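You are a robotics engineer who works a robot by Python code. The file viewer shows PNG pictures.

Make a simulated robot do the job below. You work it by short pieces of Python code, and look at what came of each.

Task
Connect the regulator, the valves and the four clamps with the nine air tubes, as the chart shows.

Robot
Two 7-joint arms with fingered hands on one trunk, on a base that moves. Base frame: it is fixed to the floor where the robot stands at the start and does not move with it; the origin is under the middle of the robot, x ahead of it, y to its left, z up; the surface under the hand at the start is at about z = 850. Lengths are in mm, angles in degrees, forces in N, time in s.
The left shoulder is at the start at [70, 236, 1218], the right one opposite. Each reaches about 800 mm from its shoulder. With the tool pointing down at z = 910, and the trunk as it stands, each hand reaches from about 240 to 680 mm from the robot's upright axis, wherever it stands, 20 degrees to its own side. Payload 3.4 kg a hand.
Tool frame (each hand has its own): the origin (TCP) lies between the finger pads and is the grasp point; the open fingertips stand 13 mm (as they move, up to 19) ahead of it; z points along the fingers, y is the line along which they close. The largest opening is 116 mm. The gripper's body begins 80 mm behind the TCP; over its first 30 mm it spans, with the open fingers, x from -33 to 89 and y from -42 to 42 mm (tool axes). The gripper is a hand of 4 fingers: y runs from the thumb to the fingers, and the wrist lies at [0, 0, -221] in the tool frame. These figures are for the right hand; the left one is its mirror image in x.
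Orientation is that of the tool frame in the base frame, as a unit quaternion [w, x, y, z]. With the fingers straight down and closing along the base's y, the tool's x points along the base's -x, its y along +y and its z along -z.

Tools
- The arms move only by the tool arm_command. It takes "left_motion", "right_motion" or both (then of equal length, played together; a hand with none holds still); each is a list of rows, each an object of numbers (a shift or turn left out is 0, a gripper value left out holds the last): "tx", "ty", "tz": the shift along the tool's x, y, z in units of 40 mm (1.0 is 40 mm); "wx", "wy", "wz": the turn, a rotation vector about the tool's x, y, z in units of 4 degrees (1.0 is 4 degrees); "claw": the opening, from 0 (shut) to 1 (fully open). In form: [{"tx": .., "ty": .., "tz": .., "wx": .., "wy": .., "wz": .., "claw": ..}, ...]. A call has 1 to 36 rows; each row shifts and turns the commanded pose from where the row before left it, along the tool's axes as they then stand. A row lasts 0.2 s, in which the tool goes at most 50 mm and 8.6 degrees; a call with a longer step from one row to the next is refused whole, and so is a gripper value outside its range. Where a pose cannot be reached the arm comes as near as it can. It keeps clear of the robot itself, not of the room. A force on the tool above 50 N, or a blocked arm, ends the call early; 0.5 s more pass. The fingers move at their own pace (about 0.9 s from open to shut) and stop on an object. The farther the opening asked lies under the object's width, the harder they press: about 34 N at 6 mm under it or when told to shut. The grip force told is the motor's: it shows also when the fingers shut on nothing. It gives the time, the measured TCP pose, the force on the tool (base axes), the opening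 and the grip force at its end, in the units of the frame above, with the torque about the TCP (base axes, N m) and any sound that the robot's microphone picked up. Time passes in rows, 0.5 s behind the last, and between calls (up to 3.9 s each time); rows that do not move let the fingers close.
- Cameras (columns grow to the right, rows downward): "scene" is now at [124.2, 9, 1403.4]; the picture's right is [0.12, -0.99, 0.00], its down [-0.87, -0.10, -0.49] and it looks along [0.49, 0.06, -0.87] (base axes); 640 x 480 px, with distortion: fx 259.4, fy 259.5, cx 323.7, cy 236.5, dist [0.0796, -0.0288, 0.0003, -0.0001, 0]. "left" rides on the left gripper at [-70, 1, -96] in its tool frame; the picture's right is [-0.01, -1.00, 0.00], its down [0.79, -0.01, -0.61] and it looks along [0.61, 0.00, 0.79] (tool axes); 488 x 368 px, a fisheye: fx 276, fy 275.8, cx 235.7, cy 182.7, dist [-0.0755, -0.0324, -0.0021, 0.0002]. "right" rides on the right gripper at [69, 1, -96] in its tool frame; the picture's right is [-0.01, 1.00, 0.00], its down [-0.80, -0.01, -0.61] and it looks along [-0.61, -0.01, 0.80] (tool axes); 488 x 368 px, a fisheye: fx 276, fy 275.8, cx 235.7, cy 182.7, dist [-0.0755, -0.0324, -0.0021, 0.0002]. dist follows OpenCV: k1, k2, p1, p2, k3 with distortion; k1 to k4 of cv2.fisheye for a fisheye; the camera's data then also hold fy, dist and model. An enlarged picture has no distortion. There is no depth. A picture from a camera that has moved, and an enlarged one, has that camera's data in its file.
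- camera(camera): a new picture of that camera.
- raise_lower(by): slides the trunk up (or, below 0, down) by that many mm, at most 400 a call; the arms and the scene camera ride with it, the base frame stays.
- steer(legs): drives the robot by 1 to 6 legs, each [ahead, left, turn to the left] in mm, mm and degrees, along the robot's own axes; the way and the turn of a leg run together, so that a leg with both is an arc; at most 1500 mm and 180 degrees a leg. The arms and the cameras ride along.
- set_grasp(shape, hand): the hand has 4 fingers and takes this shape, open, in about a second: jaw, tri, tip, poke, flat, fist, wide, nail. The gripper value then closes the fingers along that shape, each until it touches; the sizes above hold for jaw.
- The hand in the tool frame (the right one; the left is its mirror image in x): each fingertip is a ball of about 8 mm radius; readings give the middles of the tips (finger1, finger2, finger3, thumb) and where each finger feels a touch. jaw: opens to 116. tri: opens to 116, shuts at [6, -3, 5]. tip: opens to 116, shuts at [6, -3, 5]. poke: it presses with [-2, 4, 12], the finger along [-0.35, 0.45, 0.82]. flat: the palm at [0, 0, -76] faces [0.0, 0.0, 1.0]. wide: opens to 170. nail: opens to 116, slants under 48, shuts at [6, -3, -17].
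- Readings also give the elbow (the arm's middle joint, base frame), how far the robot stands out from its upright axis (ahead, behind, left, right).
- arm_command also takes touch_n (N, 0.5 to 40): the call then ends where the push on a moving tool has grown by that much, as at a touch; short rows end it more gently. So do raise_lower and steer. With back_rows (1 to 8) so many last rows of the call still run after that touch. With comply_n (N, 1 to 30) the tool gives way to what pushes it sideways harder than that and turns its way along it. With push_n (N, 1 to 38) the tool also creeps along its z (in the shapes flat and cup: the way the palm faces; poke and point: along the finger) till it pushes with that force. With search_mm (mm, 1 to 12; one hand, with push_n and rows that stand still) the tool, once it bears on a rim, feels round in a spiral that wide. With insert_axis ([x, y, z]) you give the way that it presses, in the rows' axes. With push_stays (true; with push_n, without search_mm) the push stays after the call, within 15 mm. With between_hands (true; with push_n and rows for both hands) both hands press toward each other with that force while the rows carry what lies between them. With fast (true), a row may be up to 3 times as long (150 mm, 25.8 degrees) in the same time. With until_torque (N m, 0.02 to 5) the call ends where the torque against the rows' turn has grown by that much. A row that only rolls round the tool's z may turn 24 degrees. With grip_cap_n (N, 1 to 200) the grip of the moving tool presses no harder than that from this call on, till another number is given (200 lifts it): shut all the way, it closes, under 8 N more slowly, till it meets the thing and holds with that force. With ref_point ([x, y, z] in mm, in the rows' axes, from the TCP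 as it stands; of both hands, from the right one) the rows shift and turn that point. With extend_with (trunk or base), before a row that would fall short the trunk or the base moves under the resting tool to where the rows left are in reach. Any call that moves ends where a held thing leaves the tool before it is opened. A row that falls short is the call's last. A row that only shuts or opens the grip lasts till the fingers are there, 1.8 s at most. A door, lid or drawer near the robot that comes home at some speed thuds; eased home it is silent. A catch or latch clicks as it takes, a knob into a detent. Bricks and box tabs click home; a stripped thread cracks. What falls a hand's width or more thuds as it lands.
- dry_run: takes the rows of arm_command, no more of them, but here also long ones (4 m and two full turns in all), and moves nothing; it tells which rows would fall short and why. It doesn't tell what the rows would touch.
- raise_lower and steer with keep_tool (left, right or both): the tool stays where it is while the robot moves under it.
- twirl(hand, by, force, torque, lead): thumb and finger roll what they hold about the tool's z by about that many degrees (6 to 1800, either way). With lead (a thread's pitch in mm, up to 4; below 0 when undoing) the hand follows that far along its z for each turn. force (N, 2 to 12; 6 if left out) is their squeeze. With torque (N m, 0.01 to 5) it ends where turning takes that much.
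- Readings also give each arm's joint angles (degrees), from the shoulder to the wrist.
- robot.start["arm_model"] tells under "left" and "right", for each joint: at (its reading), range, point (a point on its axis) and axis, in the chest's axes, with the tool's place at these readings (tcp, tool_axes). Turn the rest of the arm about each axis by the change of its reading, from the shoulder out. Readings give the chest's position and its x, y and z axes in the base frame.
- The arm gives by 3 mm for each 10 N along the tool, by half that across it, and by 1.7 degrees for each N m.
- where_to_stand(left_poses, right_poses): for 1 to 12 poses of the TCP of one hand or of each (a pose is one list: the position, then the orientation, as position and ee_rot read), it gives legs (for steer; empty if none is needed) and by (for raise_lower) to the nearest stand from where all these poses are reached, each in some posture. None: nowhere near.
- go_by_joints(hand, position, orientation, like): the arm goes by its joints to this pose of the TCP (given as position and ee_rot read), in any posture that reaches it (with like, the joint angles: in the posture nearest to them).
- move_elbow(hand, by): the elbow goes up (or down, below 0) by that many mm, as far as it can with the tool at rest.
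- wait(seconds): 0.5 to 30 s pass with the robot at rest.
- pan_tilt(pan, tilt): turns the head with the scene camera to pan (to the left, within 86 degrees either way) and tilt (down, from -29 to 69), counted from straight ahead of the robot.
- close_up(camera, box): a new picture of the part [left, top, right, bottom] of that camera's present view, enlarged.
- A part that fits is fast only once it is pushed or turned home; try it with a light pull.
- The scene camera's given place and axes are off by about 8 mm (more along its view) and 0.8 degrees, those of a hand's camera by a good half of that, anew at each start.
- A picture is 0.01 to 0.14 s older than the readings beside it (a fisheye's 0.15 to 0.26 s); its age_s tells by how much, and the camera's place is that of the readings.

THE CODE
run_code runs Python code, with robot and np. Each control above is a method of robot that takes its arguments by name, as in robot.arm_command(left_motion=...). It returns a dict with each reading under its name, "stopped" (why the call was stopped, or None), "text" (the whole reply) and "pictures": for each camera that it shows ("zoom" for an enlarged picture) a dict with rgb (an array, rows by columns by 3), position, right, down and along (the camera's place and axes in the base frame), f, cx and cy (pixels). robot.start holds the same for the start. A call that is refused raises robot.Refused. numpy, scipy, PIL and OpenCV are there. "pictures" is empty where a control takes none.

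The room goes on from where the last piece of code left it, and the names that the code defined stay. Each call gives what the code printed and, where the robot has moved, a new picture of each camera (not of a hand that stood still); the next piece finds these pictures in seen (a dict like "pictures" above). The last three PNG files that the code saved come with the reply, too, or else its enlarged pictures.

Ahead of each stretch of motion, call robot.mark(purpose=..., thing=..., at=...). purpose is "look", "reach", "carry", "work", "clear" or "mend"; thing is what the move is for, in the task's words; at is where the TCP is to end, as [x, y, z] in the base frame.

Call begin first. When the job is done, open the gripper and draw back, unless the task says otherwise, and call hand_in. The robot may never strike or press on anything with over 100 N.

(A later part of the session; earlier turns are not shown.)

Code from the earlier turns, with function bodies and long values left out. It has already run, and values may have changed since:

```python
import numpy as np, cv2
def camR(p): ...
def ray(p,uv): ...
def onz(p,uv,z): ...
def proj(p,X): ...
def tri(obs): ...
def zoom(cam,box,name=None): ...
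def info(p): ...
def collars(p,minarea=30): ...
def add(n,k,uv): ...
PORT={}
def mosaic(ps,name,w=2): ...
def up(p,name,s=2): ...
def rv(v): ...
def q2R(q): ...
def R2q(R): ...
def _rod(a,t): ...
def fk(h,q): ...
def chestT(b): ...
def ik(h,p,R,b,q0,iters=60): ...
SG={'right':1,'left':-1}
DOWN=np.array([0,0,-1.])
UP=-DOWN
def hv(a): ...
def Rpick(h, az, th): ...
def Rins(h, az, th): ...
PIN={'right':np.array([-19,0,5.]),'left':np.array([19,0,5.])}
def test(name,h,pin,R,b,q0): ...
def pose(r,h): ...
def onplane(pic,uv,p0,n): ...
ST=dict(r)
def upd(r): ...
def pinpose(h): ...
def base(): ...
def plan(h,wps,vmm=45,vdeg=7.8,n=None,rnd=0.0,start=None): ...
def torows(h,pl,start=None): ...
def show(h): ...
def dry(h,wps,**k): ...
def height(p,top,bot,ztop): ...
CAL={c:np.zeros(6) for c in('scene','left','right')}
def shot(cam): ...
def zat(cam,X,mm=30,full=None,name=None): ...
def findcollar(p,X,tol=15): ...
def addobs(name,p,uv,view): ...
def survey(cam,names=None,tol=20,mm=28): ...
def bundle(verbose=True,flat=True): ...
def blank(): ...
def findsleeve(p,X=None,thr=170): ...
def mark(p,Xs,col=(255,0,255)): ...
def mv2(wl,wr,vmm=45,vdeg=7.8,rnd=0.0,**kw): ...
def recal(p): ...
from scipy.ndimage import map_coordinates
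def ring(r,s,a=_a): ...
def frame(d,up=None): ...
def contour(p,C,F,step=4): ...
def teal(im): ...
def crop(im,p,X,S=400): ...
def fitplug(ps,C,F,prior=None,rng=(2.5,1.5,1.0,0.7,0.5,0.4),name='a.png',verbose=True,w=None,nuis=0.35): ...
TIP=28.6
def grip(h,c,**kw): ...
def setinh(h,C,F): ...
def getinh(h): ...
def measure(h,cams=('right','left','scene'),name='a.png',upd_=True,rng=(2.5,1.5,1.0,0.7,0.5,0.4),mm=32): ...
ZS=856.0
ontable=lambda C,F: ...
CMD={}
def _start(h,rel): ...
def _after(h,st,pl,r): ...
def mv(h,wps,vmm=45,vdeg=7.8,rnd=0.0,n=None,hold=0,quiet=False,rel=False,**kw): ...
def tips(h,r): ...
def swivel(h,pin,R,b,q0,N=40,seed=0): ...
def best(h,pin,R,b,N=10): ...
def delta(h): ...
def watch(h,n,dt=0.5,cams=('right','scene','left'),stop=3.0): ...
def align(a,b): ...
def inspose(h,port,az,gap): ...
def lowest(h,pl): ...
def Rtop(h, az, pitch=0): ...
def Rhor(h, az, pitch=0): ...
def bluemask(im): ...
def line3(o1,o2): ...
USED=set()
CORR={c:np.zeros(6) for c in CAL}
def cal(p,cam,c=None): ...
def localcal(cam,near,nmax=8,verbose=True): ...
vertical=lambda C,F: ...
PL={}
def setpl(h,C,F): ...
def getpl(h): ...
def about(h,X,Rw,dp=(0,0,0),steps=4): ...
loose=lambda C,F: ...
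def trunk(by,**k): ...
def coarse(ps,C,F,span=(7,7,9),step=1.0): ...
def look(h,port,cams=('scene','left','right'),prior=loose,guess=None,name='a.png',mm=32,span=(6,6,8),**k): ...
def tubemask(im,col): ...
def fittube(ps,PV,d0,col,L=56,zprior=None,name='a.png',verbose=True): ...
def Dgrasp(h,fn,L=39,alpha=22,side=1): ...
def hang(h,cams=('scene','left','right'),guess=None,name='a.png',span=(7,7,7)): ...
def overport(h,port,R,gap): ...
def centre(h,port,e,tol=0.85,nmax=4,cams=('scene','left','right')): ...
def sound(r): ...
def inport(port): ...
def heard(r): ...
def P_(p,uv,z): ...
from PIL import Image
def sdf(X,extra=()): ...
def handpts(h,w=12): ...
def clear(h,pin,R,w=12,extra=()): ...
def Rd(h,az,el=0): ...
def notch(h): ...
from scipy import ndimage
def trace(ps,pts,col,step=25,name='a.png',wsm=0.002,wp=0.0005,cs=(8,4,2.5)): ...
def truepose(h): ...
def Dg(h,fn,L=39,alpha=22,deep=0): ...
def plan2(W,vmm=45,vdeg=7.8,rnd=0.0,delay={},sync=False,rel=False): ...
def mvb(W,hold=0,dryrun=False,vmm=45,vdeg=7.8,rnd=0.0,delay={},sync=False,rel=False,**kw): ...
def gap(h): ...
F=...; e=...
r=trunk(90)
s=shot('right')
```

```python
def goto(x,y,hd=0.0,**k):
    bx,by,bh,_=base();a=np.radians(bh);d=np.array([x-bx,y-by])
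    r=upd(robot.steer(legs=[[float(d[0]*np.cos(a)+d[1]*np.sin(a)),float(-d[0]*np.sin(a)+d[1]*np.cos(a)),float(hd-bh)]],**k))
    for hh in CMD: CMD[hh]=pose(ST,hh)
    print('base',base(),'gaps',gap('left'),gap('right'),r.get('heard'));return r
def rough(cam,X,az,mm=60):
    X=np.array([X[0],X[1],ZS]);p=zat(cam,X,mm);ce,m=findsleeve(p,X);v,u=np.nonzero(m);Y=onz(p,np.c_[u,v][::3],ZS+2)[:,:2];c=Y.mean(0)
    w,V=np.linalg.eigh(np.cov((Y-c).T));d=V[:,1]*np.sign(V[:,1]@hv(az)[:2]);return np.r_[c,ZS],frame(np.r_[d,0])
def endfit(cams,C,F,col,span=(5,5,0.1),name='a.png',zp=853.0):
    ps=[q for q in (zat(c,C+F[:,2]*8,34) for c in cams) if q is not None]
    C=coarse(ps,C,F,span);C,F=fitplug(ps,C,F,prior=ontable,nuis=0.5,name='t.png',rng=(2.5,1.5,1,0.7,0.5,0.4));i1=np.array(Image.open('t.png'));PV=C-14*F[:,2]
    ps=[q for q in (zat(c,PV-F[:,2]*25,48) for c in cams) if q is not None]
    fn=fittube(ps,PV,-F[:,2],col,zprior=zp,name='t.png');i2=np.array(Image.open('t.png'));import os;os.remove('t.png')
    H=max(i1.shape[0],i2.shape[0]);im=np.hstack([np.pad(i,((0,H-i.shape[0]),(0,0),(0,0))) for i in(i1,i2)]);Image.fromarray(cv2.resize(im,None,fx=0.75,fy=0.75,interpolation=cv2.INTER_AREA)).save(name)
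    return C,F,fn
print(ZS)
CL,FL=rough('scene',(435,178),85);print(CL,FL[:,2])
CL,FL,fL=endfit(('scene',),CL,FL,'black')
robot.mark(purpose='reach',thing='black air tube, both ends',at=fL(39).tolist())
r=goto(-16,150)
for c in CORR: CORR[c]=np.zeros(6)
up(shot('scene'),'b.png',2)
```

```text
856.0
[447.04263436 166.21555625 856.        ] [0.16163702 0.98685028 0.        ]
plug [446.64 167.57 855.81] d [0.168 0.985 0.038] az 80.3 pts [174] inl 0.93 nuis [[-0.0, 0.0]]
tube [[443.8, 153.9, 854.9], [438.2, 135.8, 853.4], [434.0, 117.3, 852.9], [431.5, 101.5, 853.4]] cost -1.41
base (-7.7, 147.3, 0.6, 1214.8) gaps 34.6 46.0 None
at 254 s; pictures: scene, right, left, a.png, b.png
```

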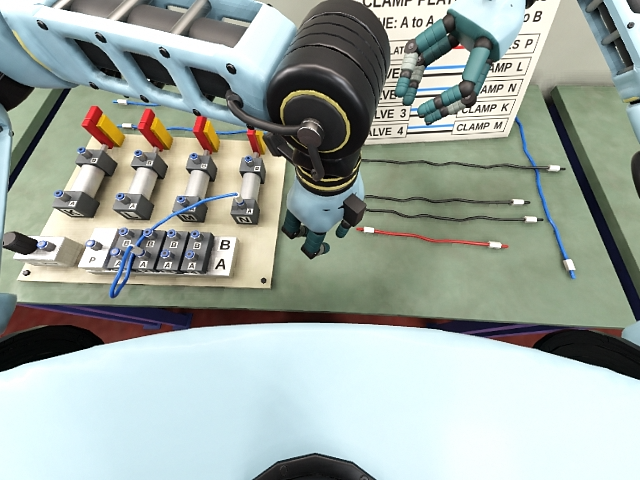

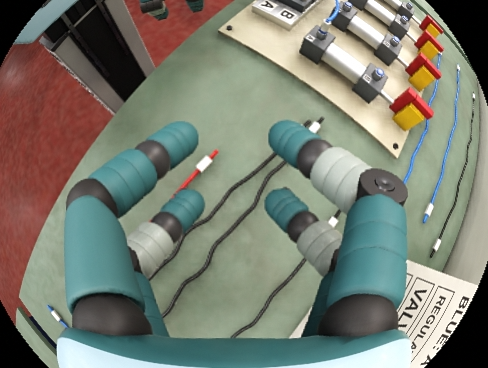

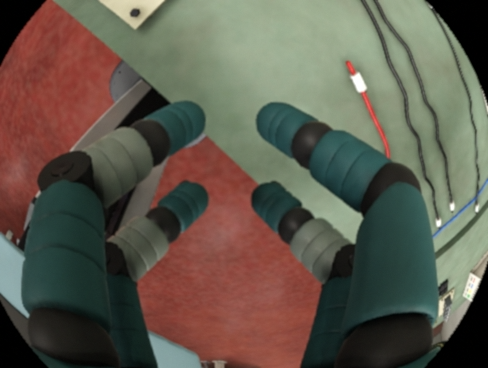

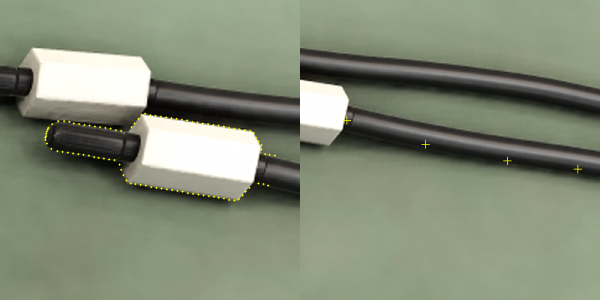

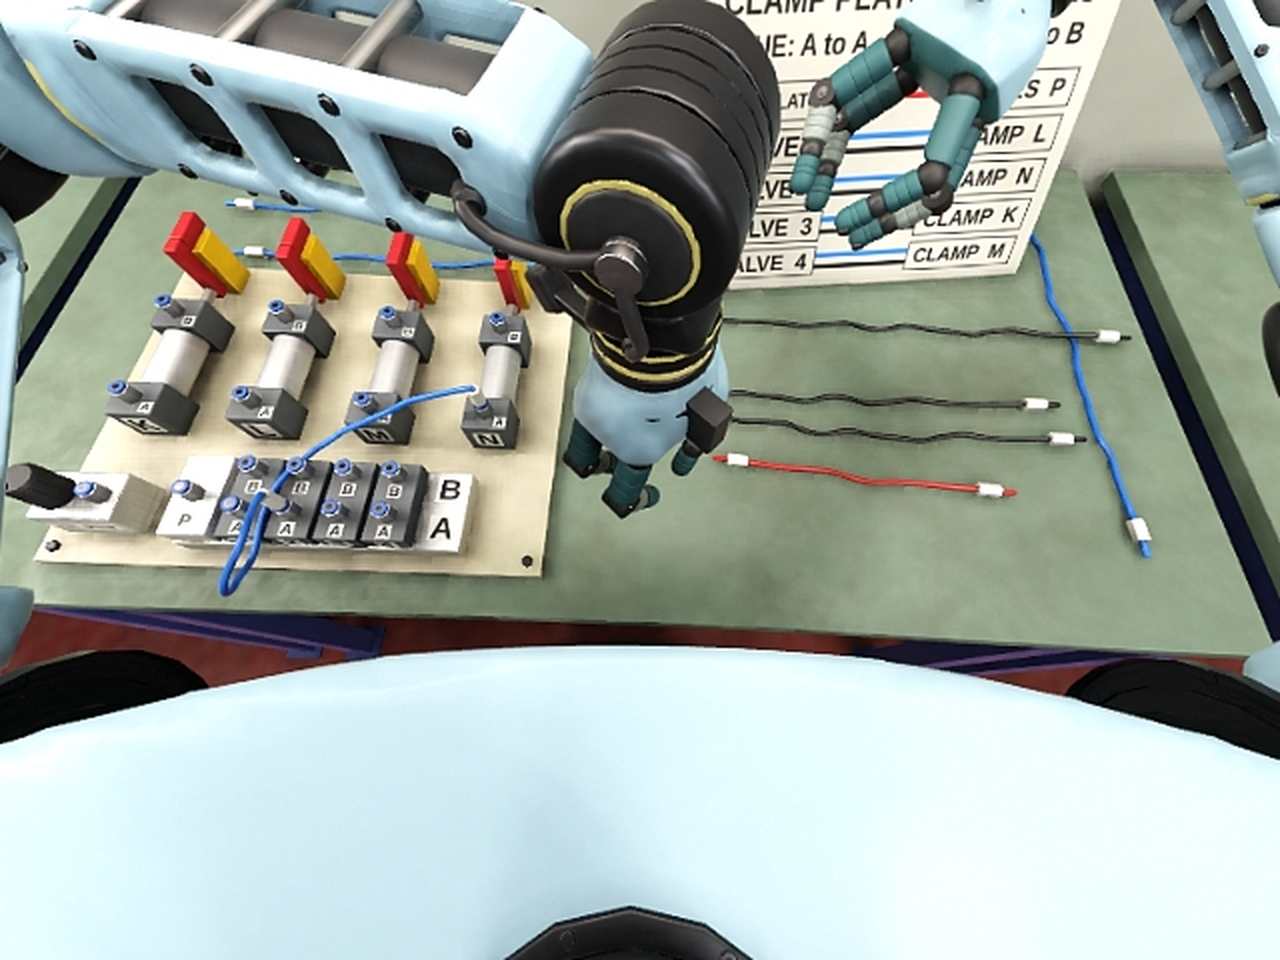

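```python
_tm=tubemask
def tubemask(im,col):
    if col!='black': return _tm(im,col)
    im=cv2.GaussianBlur(im,(0,0),1.2).astype(float);R_,G_,B_=im[...,0],im[...,1],im[...,2]
    g=(2*G_-R_-B_)/(G_+25);v=im.max(2);tab=np.median(g[v>90]);vt=np.median(v[v>90])
    m=((g<0.42*tab)&(v<vt*1.0)&(np.abs(R_-B_)<16)) if tab>0.1 else ((v<95)&(np.abs(G_-R_)<12))
    m=m.astype(np.uint8);m=cv2.morphologyEx(m,cv2.MORPH_CLOSE,np.ones((7,7),np.uint8));return cv2.morphologyEx(m,cv2.MORPH_OPEN,np.ones((3,3),np.uint8))
localcal('scene',PORT['NB'],8)
s=shot('scene');X=onz(s,(531,219.5),ZS);print(X)
CR,FR=rough('scene',X,-90,40)
CR,FR,fR=endfit(('scene',),CR,FR,'black')
GL,RL,azl,ell=Dg('left',fL,39,22);GR,RR,azr,elr=Dg('right',fR,39,22);print(GL,azl,ell,GR,azr,elr)
b=base()
test('L','left',GL,RL,b,ST['left_joint angles']);q=test('R','right',GR+[0,0,100],Rd('right',200,25),b,ST['right_joint angles']);test('R','right',GR,RR,b,q)
W={'left':[(GL+[-10,0,110],RL,0.125),(GL-RL[:,2]*30,RL)],'right':[(np.array([420,-150,1010.]),Rd('right',200,30),0.125),(GR+[0,0,70],RR),(GR-RR[:,2]*30,RR)]}
mvb(W,rnd=0.5,sync=True,dryrun=True)
```

```text
scene ['NB', 'MB', 'MA', '4B', '3B', 'LB', '4A', '2B'] [-0.  -0.  -0.4 -0.2 -0.6 -0.1] rms 0.2
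[ 395.94223087 -322.54599651  856.        ]
plug [ 396.19 -319.96  855.71] d [-0.004 -1.    -0.02 ] az -90.2 pts [172] inl 0.98 nuis [[0.0, 0.0]]
tube [[396.3, -306.0, 856.0], [396.3, -287.0, 854.5], [396.8, -268.1, 853.3], [397.7, -252.1, 852.5]] cost -2.2
[433.77826296 116.30139048 852.95459265] 75.03635512491257 24.847296911194 [ 396.84744935 -267.07679118  853.20169449] -90.86080479225149 26.118496595119964
L              e=0.001 [  85  -11 -113   67  -96   90   65] elbow [ 319.  306. 1183.] wrist [ 409.   38. 1070.]
R              e=0.000 [  99   70 -109   94   94 -104  -86] elbow [ 183. -335. 1225.] wrist [ 468. -241. 1170.]
R              e=0.000 [  92   73 -119  111   61  -83 -133] elbow [ 171. -341. 1205.] wrist [ 394. -184. 1068.]
22 rows
every row is in reach
left fingertips at the last pose, as now bent (base frame): [[423.0, 142.0, 900.0], [414.0, 109.0, 885.0], [447.0, 100.0, 884.0], [456.0, 133.0, 901.0]]
right fingertips at the last pose, as now bent (base frame): [[374.0, -285.0, 901.0], [373.0, -250.0, 884.0], [419.0, -251.0, 884.0], [419.0, -284.0, 900.0]]
at 254 s; pictures: scene, a.png
```

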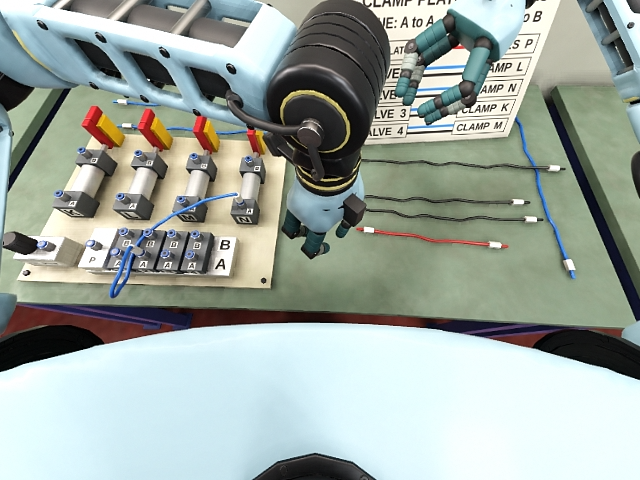

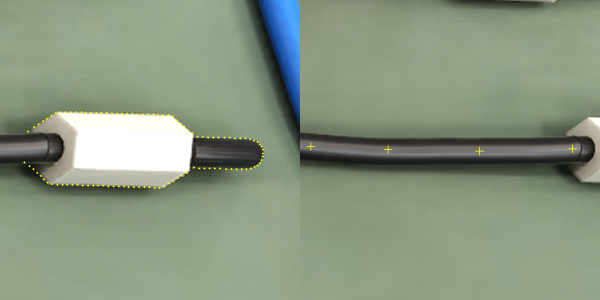

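```python
r=mvb(W,rnd=0.5,sync=True,hold=2)
CORR['left']=np.zeros(6);CORR['right']=np.zeros(6)
CL,FL,fL=endfit(('left',),CL,FL,'black',name='a.png');CR,FR,fR=endfit(('right',),CR,FR,'black',name='b.png')
GL2,_,azl,ell=Dg('left',fL,39,22);GR2,_,azr,elr=Dg('right',fR,39,22);print(GL2-GL,azl,GR2-GR,azr)
```

```text
left pinch [430.9 106.3 879.5] z [ 0.106  0.404 -0.908] F [-0.6, -0.7, -0.4] w 12.9 gf 0.0 q [89.2, -11.8, -111.8, 67.6, -93.4, 91.9, 64.3] elbow [320.5, 308.8, 1200.0]
  err [ 0.4  2.2 -0.7] gap 29.5
right pinch [ 396.  -252.2  879.6] z [-0.009 -0.438 -0.899] F [0.3, -0.2, -1.0] w 14.7 gf 0.0 q [101.5, 71.1, -124.8, 114.1, 65.1, -85.9, -130.7] elbow [177.7, -337.2, 1218.6]
  err [-1.   1.7 -0.6] gap 29.5
plug [446.96 167.84 856.26] d [ 0.189  0.982 -0.028] az 79.1 pts [174] inl 0.86 nuis [[0.0, 0.0]]
tube [[444.3, 154.1, 856.6], [440.7, 135.5, 855.0], [437.3, 116.9, 853.5], [434.5, 101.2, 852.3]] cost -2.05
plug [ 398.   -319.27  855.71] d [-0.017 -1.    -0.023] az -91.0 pts [158] inl 0.99 nuis [[-0.0, -0.0]]
tube [[398.4, -305.3, 856.0], [398.4, -286.3, 854.7], [398.7, -267.4, 853.4], [399.3, -251.4, 852.3]] cost -2.18
[ 3.31351815 -0.39126509  0.45669348] 79.31361873697048 [1.8972267  0.69701642 0.11962713] -90.56848410788791
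at 260 s; pictures: scene, right, left, a.png, b.png
```

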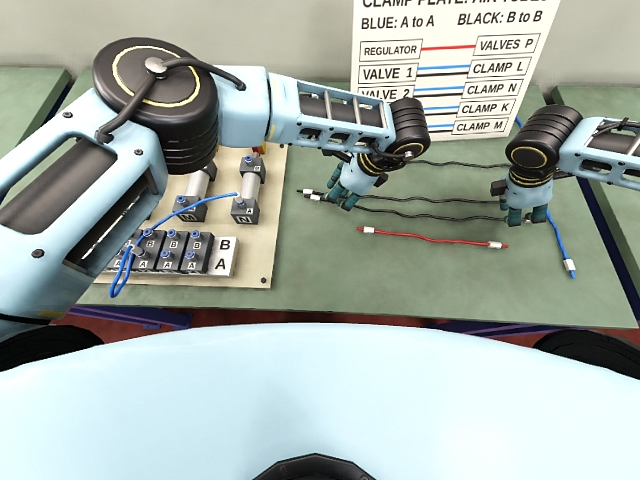

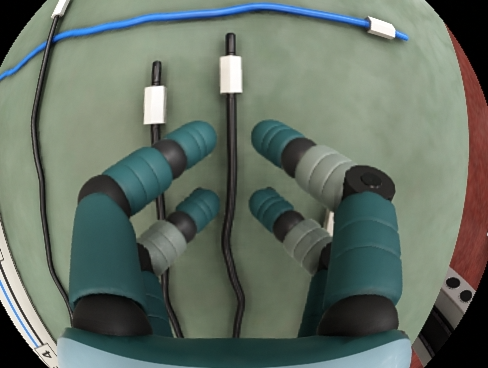

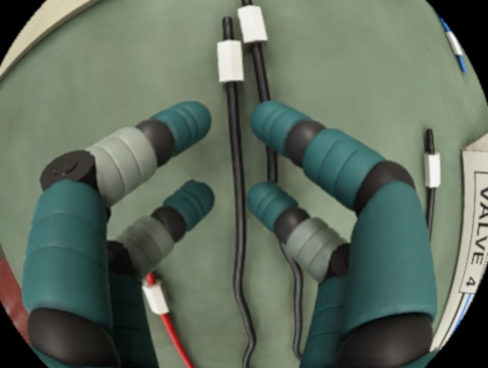

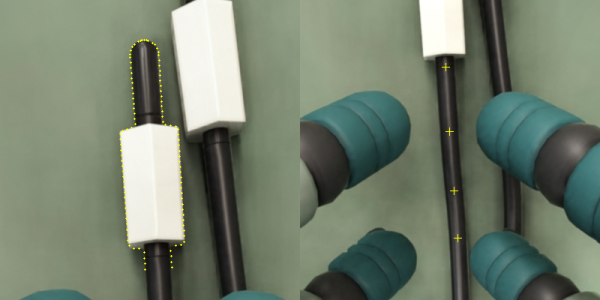

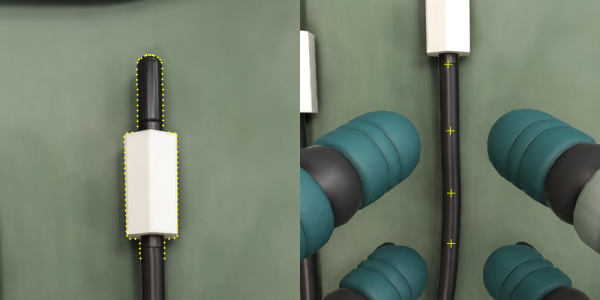

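```python
GL,RL,azl,ell=Dg('left',fL,38,22);GR,RR,azr,elr=Dg('right',fR,38,22)
GL=GL+4.5*hv(azl+90);GL[2]=GR[2]=853.0
r=mvb({'left':[(GL+[0,-3,10],RL),(GL,RL)],'right':[(GR+[0,3,10],RR),(GR,RR)]},rel=True,vmm=14,hold=1)
print(r.get('left_touch'),r.get('right_touch'))
```

```text
left pinch [432.3 117.7 855.6] z [ 0.091  0.442 -0.892] F [0.6, -0.6, 4.3] w 13.7 gf 0.0 q [86.6, -13.1, -114.0, 64.0, -94.0, 92.0, 67.1] elbow [314.4, 300.6, 1182.5]
  err [-0.6 -0.   2.6] gap 29.8
right pinch [ 398.3 -266.1  855.4] z [-0.003 -0.437 -0.899] F [-0.6, 0.0, 7.9] w 15.1 gf 0.0 q [98.3, 71.4, -124.9, 110.7, 63.2, -82.1, -132.8] elbow [175.7, -338.9, 1208.2]
  err [-0.4  1.2  2.4] gap 29.7
[None, [22.4, 16.1, 12.9], [23.0, -15.5, 14.2], None] [None, [-23.6, 16.3, 13.1], [-22.4, -16.4, 12.7], None]
at 261 s; pictures: scene, right, left
```

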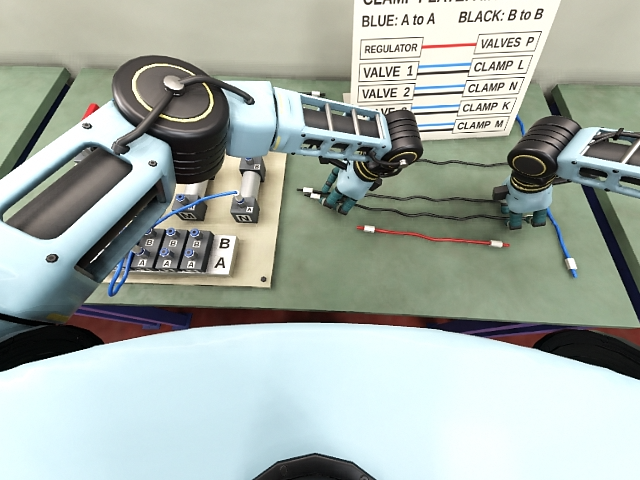

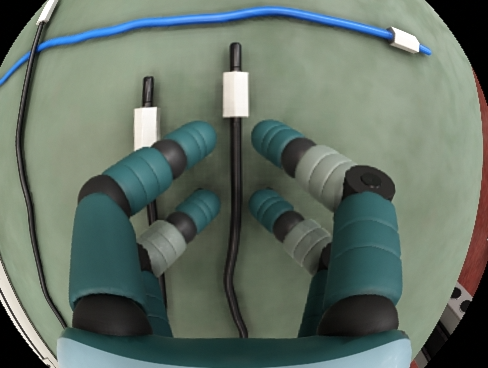

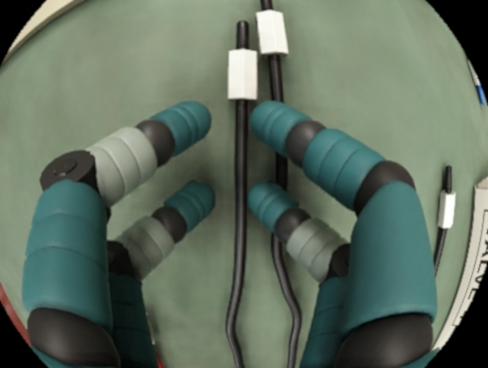

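```python
def close2(hs=('left','right')):
    r=upd(robot.arm_command(**{h+'_motion':[{'claw':0.0}] for h in hs},grip_cap_n=12))
    for h in hs: print(h,'gap',gap(h),r[h+'_fingertips'],r[h+'_ft_force'])
close2()
for hh in CMD: CMD[hh]=pose(ST,hh)
pL,_=pinpose('left');pR,_=pinpose('right')
robot.mark(purpose='carry',thing='black air tube to clamp M port B and valve 4 port B',at=(PORT['MB']+[0,-19,75]).tolist())
r=mvb({'left':[(pL+[0,-2,20],RL),(pL+[-3,-15,75],Rd('left',azl,12))],'right':[(pR+[0,2,20],RR),(pR+[-3,15,75],Rd('right',azr,12))]},vmm=25,rnd=0.3,sync=True,hold=3)
for hh in ('left','right'):
    PL[hh]=(np.array([19.*SG[hh],0,21]),frame(DOWN));hang(hh,cams=('scene',hh),name='a.png' if hh=='left' else 'b.png')
```

```text
left gap 13.8 [[-19.1, 7.1, 7.1], [18.2, 7.9, 6.1], [17.9, -5.9, 6.1], [-18.9, -4.3, 5.8]] [-0.5, -2.5, 10.9]
right gap 14.8 [[19.1, 7.2, 7.1], [-19.3, 8.1, 6.5], [-19.3, -6.7, 5.7], [18.7, -4.7, 6.6]] [-3.9, 1.0, 11.9]
left pinch [430.7 103.4 929.8] z [ 0.035  0.207 -0.978] F [-0.8, 0.2, -0.4] w 0.2 gf 11.5 q [93.6, 0.0, -103.0, 78.8, -88.4, 89.1, 67.0] elbow [325.6, 358.8, 1222.5]
  err [ 3.2  2.5 -3.3] gap 11.4
right pinch [ 395.3 -253.2  927.5] z [ 0.005 -0.214 -0.977] F [0.2, 0.2, -1.0] w 0.0 gf 12.0 q [106.1, 82.9, -116.4, 114.8, 76.8, -86.2, -145.9] elbow [127.2, -355.1, 1211.4]
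  err [ 1.5 -0.7 -4.9] gap 12.4
plug [446.11 140.74 907.09] d [ 0.045  0.02  -0.999] az 24.3 pts [30, 29] inl 0.87 nuis [[0.2, -0.1], [-0.1, -0.2]]
pivot in hand [-17.4  -7.6  25.7]
plug [ 393.47 -293.77  904.25] d [ 0.024 -0.026 -0.999] az -46.3 pts [24, 19] inl 0.87 nuis [[0.1, 0.1], [-0.1, 0.1]]
pivot in hand [18.4  1.9 26.7]
at 267 s; pictures: scene, right, left, a.png, b.png
```

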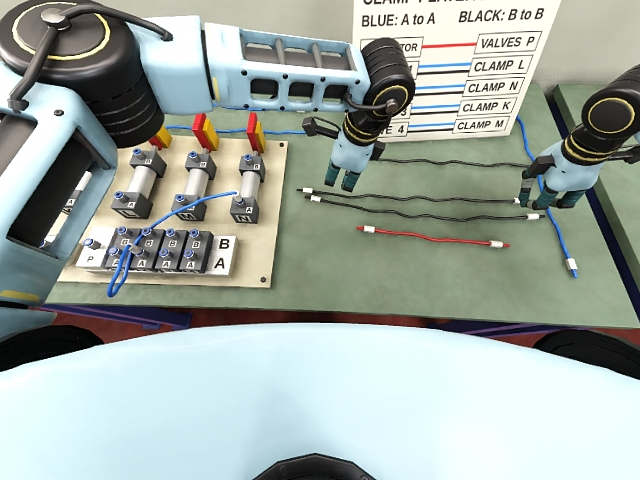

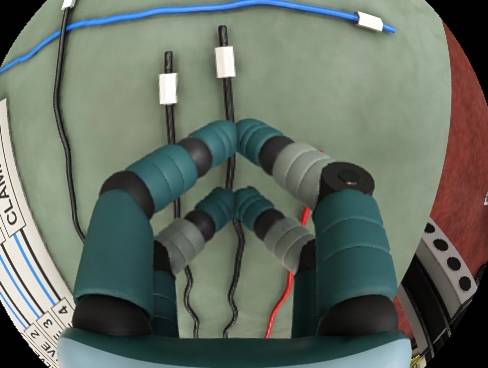

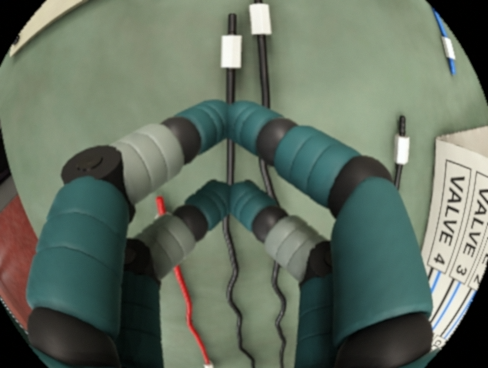

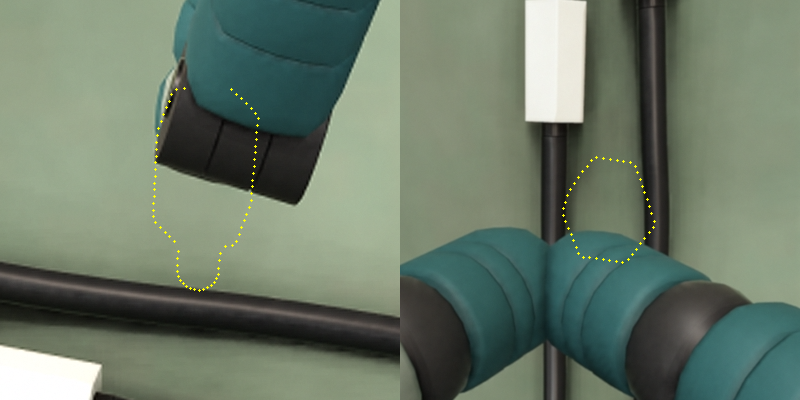

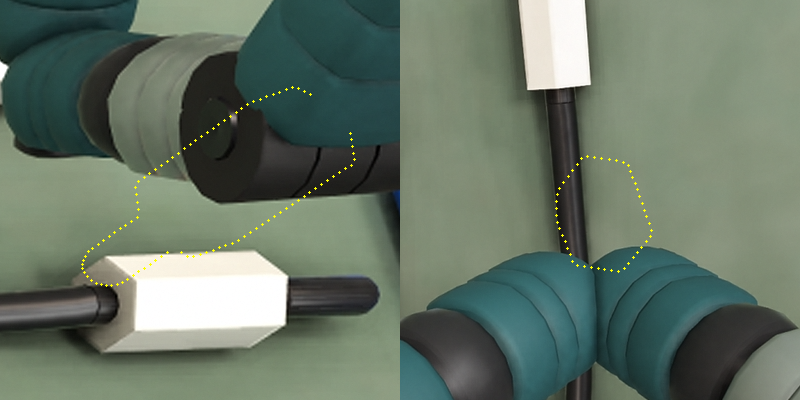

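```python
CR0,CL0=CR.copy(),CL.copy()
for hh,C,F in (('right',CR,FR),('left',CL,FL)):
    ps=[zat(c,C+F[:,2]*4,34) for c in ('scene',hh)]
    out=[]
    for q in ps:
        C1,F1=fitplug([q],coarse([q],C,F,(6,6,0.1)),F,prior=ontable,nuis=0.1,name='t.png',rng=(2.5,1.5,1,0.7,0.5,0.4));out.append((C1,F1))
    print(hh,'moved',(out[1][0]-C).round(1))
    # widths and heights along the tube: centre line per view, referred to that view's own plug fit
    L=np.arange(8,75,6.);cen=[]
    for c,(C1,F1) in zip(('scene',hh),out):
        q=zat(c,C1-F1[:,2]*45,50);m=tubemask(q['rgb'],'black').astype(float);d=F1[:,2]*[1,1,0];d/=np.linalg.norm(d);n=np.cross(UP,d);row=[]
        for l in L:
            P=C1-d*(14+l);P[2]=853;t=np.arange(-10,10,.1);uv=proj(q,P+np.outer(t,n));v=map_coordinates(m,[uv[:,1],uv[:,0]],order=1)
            lab,k=ndimage.label(v>.5)
            if k==0: row.append((np.nan,np.nan,np.nan));continue
            j=min(range(1,k+1),key=lambda j:abs(t[lab==j].mean()));r_=(P-q['position']);sl=(r_@n)/-r_[2]
            row.append((t[lab==j].mean(),(lab==j).sum()*.1/np.hypot(1,sl),sl))
        cen.append(np.array(row))
    a,b=cen;print(' L',L);print(' z',(853+(a[:,0]-b[:,0])/(a[:,2]-b[:,2])).round(1));print(' w',a[:,1].round(1),b[:,1].round(1),'slopes',a[0,2].round(2),b[0,2].round(2))
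up(zat('scene',CR-FR[:,2]*25,50),'a.png',1)
import os;os.remove('t.png')
```

```text
plug [ 400.48 -321.65  855.77] d [ 0.07  -0.997 -0.021] az -86.0 pts [165] inl 0.98 nuis [[0.0, 0.0]]
plug [ 401.81 -319.99  855.23] d [ 0.062 -0.997 -0.046] az -86.5 pts [167] inl 0.93 nuis [[0.0, -0.0]]
right moved [ 3.8 -0.7 -0.5]
 L [ 8. 14. 20. 26. 32. 38. 44. 50. 56. 62. 68. 74.]
 z [855.2 854.8 854.8 854.4   nan   nan   nan   nan   nan 854.3 854.5 854.5]
 w [4.8 5.  5.  4.8 5.1 4.9 5.  5.2 5.1 5.5 5.6 5.8] [5.1 5.2 5.  5.  nan nan nan nan nan 4.9 4.8 5.1] slopes 0.49 0.04
plug [440.91 166.9  855.74] d [ 0.222  0.974 -0.052] az 77.1 pts [173] inl 0.93 nuis [[-0.0, 0.0]]
plug [440.76 164.72 854.91] d [ 0.196  0.979 -0.049] az 78.7 pts [183] inl 0.83 nuis [[0.0, -0.0]]
left moved [-6.2 -3.1 -1.4]
 L [ 8. 14. 20. 26. 32. 38. 44. 50. 56. 62. 68. 74.]
 z [856.  855.3 855.6   nan   nan   nan   nan 856.5 856.3 856.4 856.7 856.6]
 w [5.1 5.2 5.2 5.2 5.1 5.2 5.2 5.2 5.2 5.  5.2 5.1] [5.  5.  4.7 nan nan nan nan 3.6 4.8 4.4 4.7 4.7] slopes -0.6 0.02
at 273 s; pictures: a.png
```

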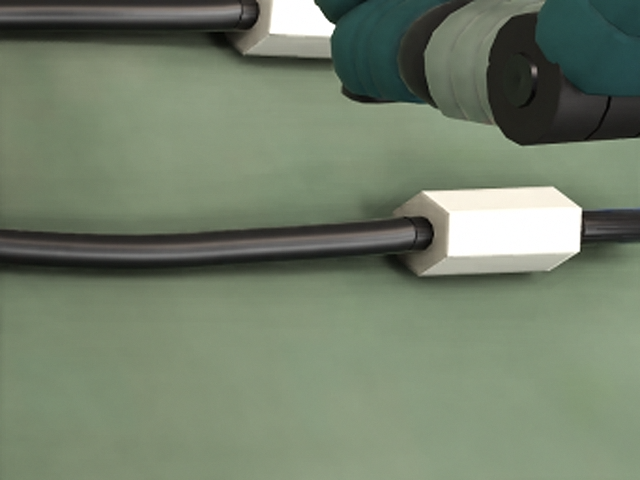

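```python
CL,FL,fL=endfit(('left',),CL+[-6,-3,0],FL,'black',name='a.png',zp=854);CR,FR,fR=endfit(('right',),CR+[4,0,0],FR,'black',name='b.png',zp=854)
GL,RL,azl,ell=Dg('left',fL,37,24);GR,RR,azr,elr=Dg('right',fR,37,24);print(GL,azl,ell,GR,azr,elr)
GL[2]=GR[2]=855.5
robot.mark(purpose='mend',thing='black air tube, both ends again',at=(GL-RL@PIN['left']).tolist())
r=mvb({'left':[(GL+[0,-8,30],RL,0.11),(GL+[0,0,8],RL),(GL,RL)],'right':[(GR+[0,8,30],RR,0.11),(GR+[0,0,8],RR),(GR,RR)]},rel=True,vmm=18,sync=True,hold=2)
print(r.get('left_touch'),r.get('right_touch'))
ps=[zat('scene',GR+[0,-10,3],35),zat('right',GR+[0,-10,3],35),zat('left',GL+[0,10,3],35)]
mosaic([cv2.resize(q['rgb'],(int(q['rgb'].shape[1]*420/q['rgb'].shape[0]),420)) for q in ps],'a.png',3);os.remove('b.png')
```

```text
plug [440.78 164.53 855.07] d [ 0.194  0.98  -0.048] az 78.8 pts [184] inl 0.85 nuis [[0.0, -0.2]]
tube [[438.1, 150.8, 855.7], [434.2, 132.2, 854.9], [430.6, 113.6, 854.3], [427.8, 97.8, 853.9]] cost -0.3
plug [ 401.84 -319.96  855.36] d [ 0.062 -0.997 -0.051] az -86.4 pts [157] inl 0.96 nuis [[0.0, -0.1]]
tube [[401.0, -306.0, 856.1], [399.7, -287.1, 854.9], [398.2, -268.2, 854.2], [396.8, -252.2, 854.0]] cost -0.33
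[430.79346564 114.56703476 854.29884455] 78.59218926599273 26.219272518998228 [ 398.29740686 -269.15265444  854.21486399] -85.87555732939839 26.84729585653393
left pinch [429.  114.7 855.9] z [ 0.084  0.435 -0.897] F [0.4, 0.3, 3.7] w 12.4 gf 0.1 q [86.6, -13.0, -113.7, 64.5, -93.6, 91.9, 67.0] elbow [316.6, 300.8, 1181.2]
  err [-1.9  0.1  0.4] gap 26.5
right pinch [ 397.8 -269.1  856.6] z [ 0.023 -0.448 -0.894] F [-0.2, 0.4, 0.3] w 12.4 gf 0.0 q [96.0, 72.7, -122.2, 112.3, 60.3, -82.8, -136.2] elbow [169.8, -341.2, 1206.2]
  err [-0.5  0.   1.1] gap 27.2
[None, [22.8, 14.9, 14.0], [23.0, -15.5, 14.8], None] None
at 280 s; pictures: scene, right, left, a.png
```

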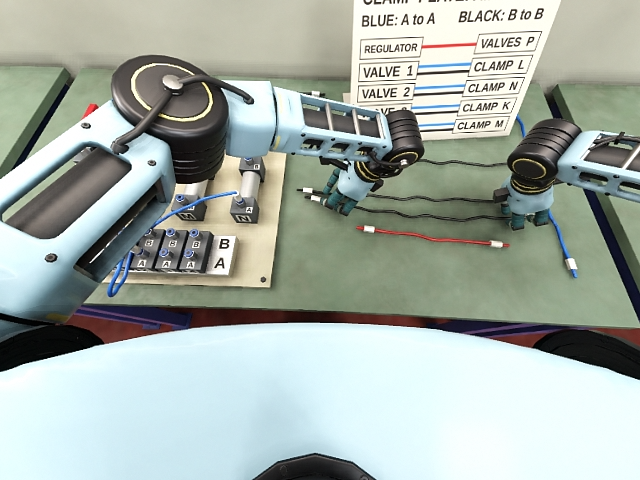

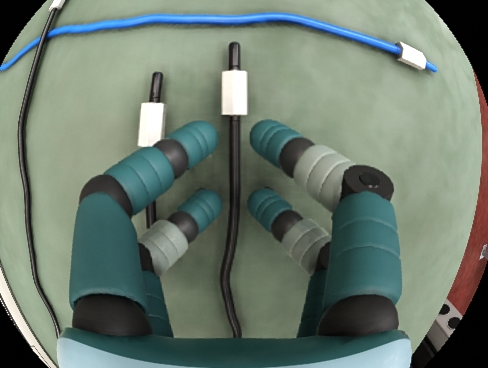

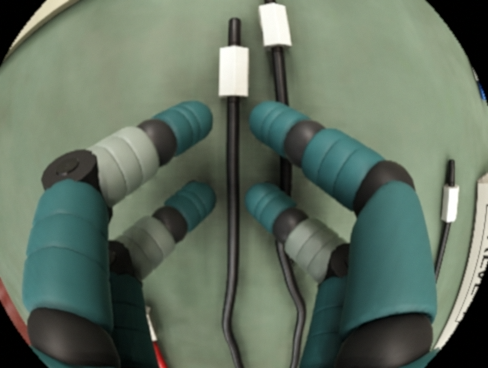

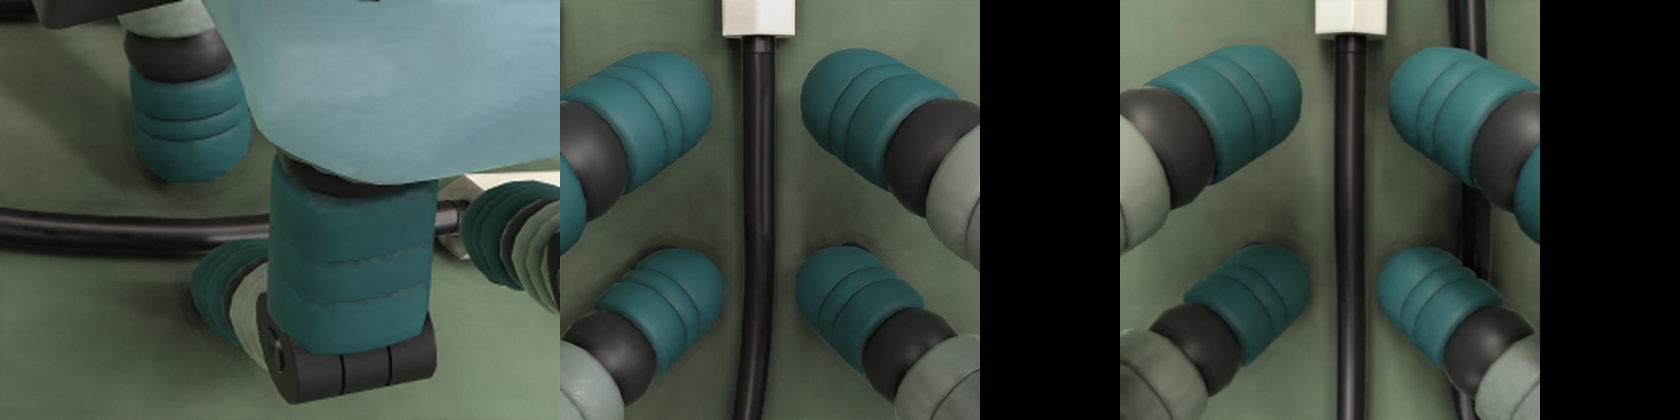

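```python
r=upd(robot.arm_command(left_motion=[{'claw':0.0}],right_motion=[{'claw':0.0}],grip_cap_n=3))
for hh in ('left','right'): show(hh);print(hh,'gap',gap(hh),r[hh+'_fingertips'],r.get(hh+'_touch'))
ps=[zat('scene',GR+[0,-10,3],35),zat('right',GR+[0,-10,3],35),zat('left',GL+[0,10,3],35)]
mosaic([cv2.resize(q['rgb'],(int(q['rgb'].shape[1]*420/q['rgb'].shape[0]),420)) for q in ps],'a.png',3)
```

```text
left pinch [428.9 111.8 857. ] z [ 0.086  0.432 -0.898] F [-0.7, -0.6, 8.1] w 0.0 gf 1.2 q [86.7, -13.0, -113.5, 64.5, -93.5, 91.9, 66.9] elbow [316.6, 300.8, 1181.2]
left gap 15.1 [[-19.2, 7.0, 7.3], [19.0, 7.9, 5.4], [19.0, -7.2, 5.7], [-19.6, -5.0, 6.5]] [None, [23.3, 8.1, 13.7], [22.8, -7.0, 13.8], None]
right pinch [ 397.4 -269.   856.4] z [ 0.023 -0.448 -0.894] F [0.2, 0.0, 0.7] w 0.1 gf 3.1 q [96.0, 72.7, -122.2, 112.3, 60.3, -82.8, -136.2] elbow [170.7, -337.8, 1205.8]
right gap 13.5 [[19.1, 7.3, 5.5], [-18.7, 6.9, 5.5], [-19.4, -6.5, 4.5], [17.6, -5.6, 3.7]] [None, [-20.8, 4.1, 9.8], None, None]
at 281 s; pictures: scene, right, left, a.png
```

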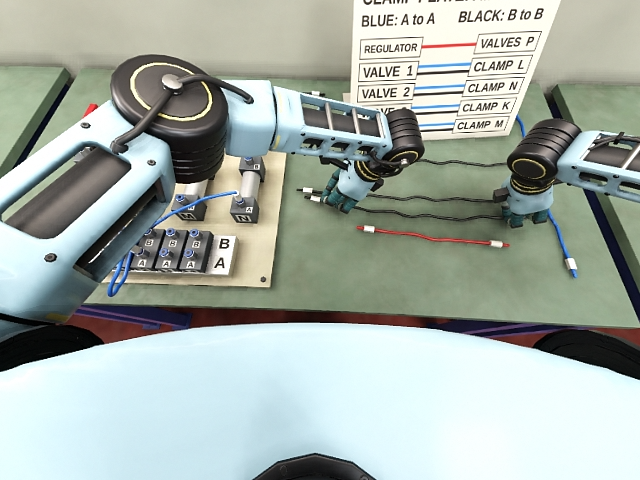

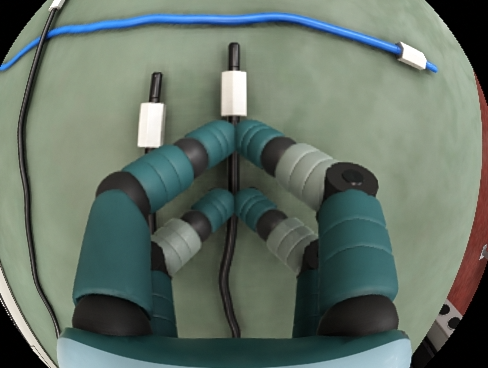

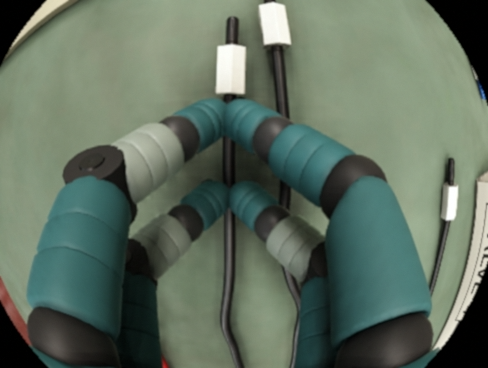

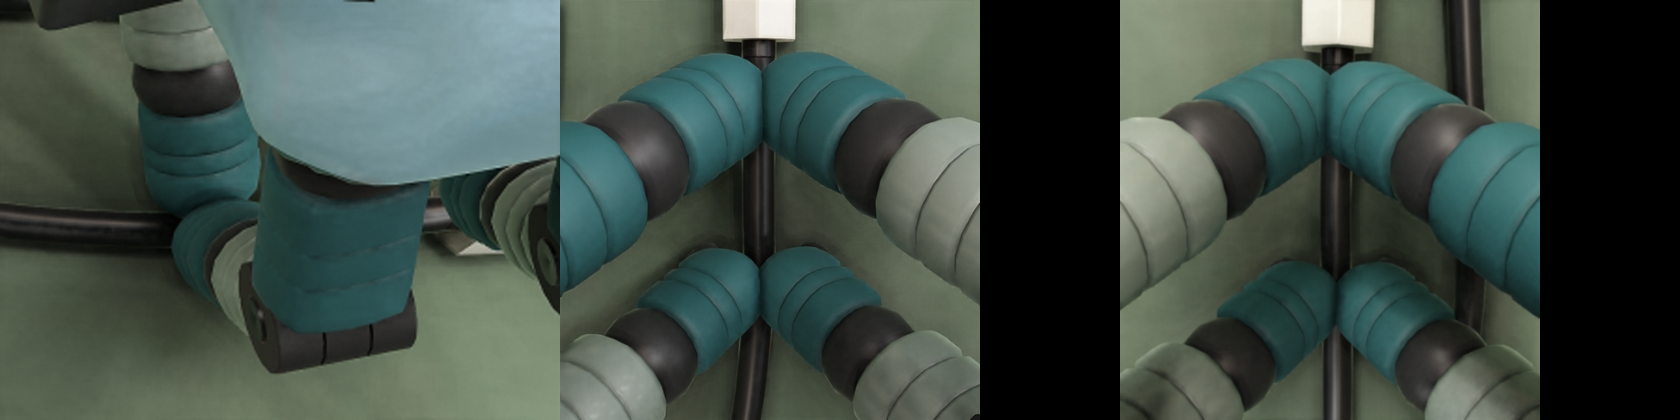

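```python
pL,RL=pinpose('left');pR,RR=pinpose('right')
r=mvb({'left':[(pL+[0,0,20],RL)],'right':[(pR+[0,0,20],RR)]},rel=True,vmm=7,sync=True,hold=1)
for hh in ('left','right'): print(r[hh+'_fingertips'],r.get(hh+'_touch'))
ps=[zat('scene',GR+[0,-20,10],45),zat('right',GR+[0,-20,10],45),zat('left',GL+[0,20,10],45)]
mosaic([cv2.resize(q['rgb'],(int(q['rgb'].shape[1]*420/q['rgb'].shape[0]),420)) for q in ps],'a.png',3)
```

```text
left pinch [429.2 113.3 874.3] z [ 0.084  0.435 -0.897] F [-0.1, 0.0, 0.7] w 0.0 gf 3.2 q [88.9, -12.0, -112.1, 66.7, -92.5, 93.5, 67.4] elbow [317.6, 304.0, 1196.1]
  err [ 0.3  1.4 -2.6] gap 13.9
right pinch [ 399.6 -267.6  876.3] z [ 0.023 -0.448 -0.894] F [-1.2, -0.3, -0.2] w 0.1 gf 2.8 q [98.0, 74.3, -120.6, 114.0, 61.5, -85.7, -137.8] elbow [161.5, -341.2, 1209.1]
  err [ 2.2  1.4 -0.1] gap 13.5
[[-19.2, 7.0, 7.3], [18.6, 7.9, 4.9], [19.3, -6.0, 5.3], [-19.5, -4.3, 5.5]] None
[[19.1, 7.3, 5.5], [-18.7, 6.9, 5.5], [-19.4, -6.5, 4.5], [17.6, -5.6, 3.7]] None
at 285 s; pictures: scene, right, left, a.png
```

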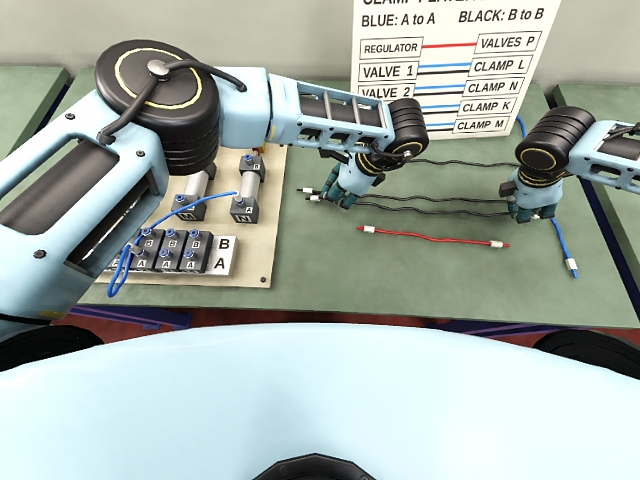

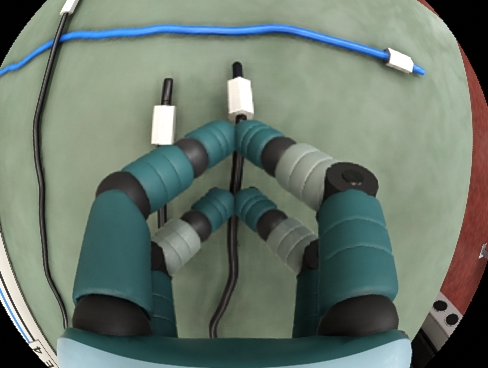

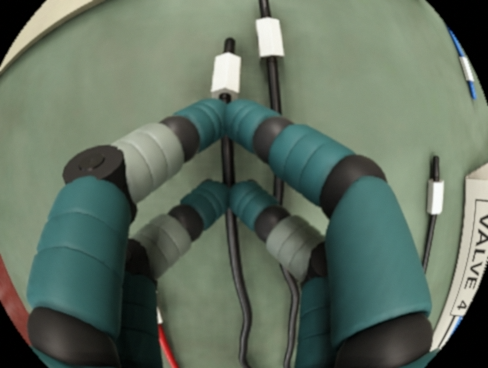

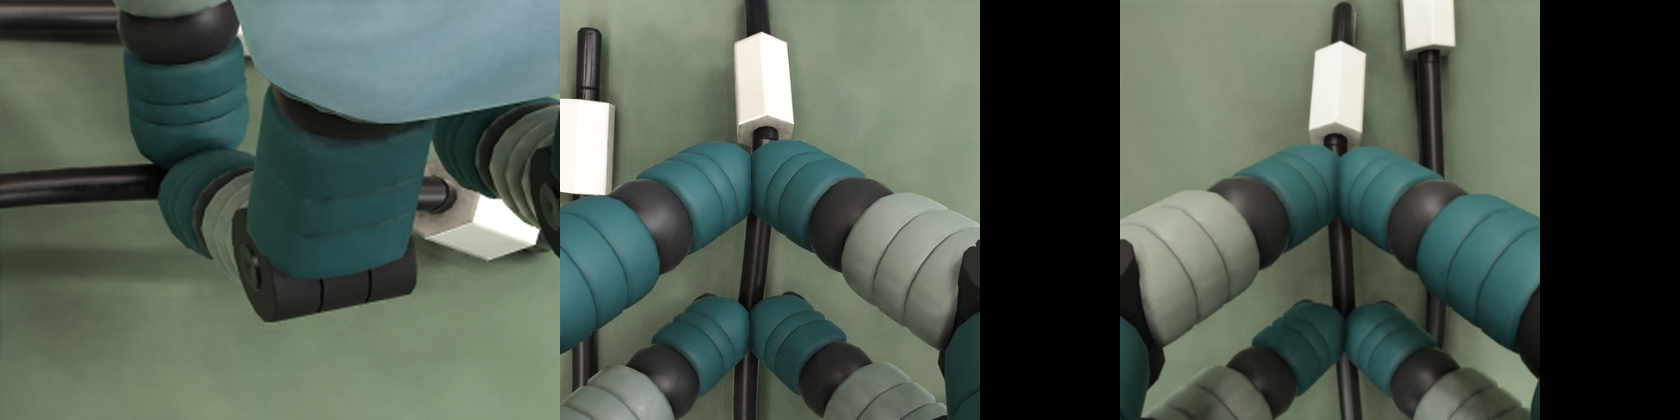

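```python
robot.mark(purpose='carry',thing='black air tube to clamp M port B and valve 4 port B',at=(PORT['MB']+[0,-19,75]).tolist())
r=mvb({'left':[(pL+[0,-8,90],Rd('left',azl,14))],'right':[(pR+[0,8,90],Rd('right',azr,14))]},vmm=14,sync=True,hold=3)
for hh in ('left','right'):
    PL[hh]=(np.array([18.*SG[hh],0,23]),frame(DOWN));hang(hh,cams=('scene',hh),name='a.png' if hh=='left' else 'b.png')
```

```text
left pinch [431.7 104.1 941.1] z [ 0.045  0.239 -0.97 ] F [-0.4, -1.0, -0.3] w 0.0 gf 2.9 q [95.1, -1.1, -102.7, 78.2, -87.9, 91.5, 66.5] elbow [330.0, 354.6, 1227.3]
  err [ 2.8  0.2 -5.8] gap 13.0
right pinch [ 399.1 -261.2  940.7] z [ 0.02  -0.244 -0.97 ] F [-0.1, -0.1, 0.9] w 0.1 gf 2.9 q [104.6, 83.3, -112.4, 114.6, 75.5, -88.6, -151.3] elbow [122.1, -353.2, 1215.3]
  err [ 1.7 -0.2 -5.7] gap 13.5
plug [444.08 144.65 920.11] d [-0.028  0.041 -0.999] az 124.7 pts [62, 13] inl 0.94 nuis [[-0.1, 0.0], [0.1, 0.1]]
pivot in hand [-19.8  -4.7  26. ]
plug [ 396.67 -308.08  926.92] d [-0.009  0.031 -0.999] az 106.6 pts [19, 37] inl 0.82 nuis [[0.0, 0.0], [-0.0, 0.0]]
pivot in hand [26.7  5.6 20.3]
at 290 s; pictures: scene, right, left, a.png, b.png
```

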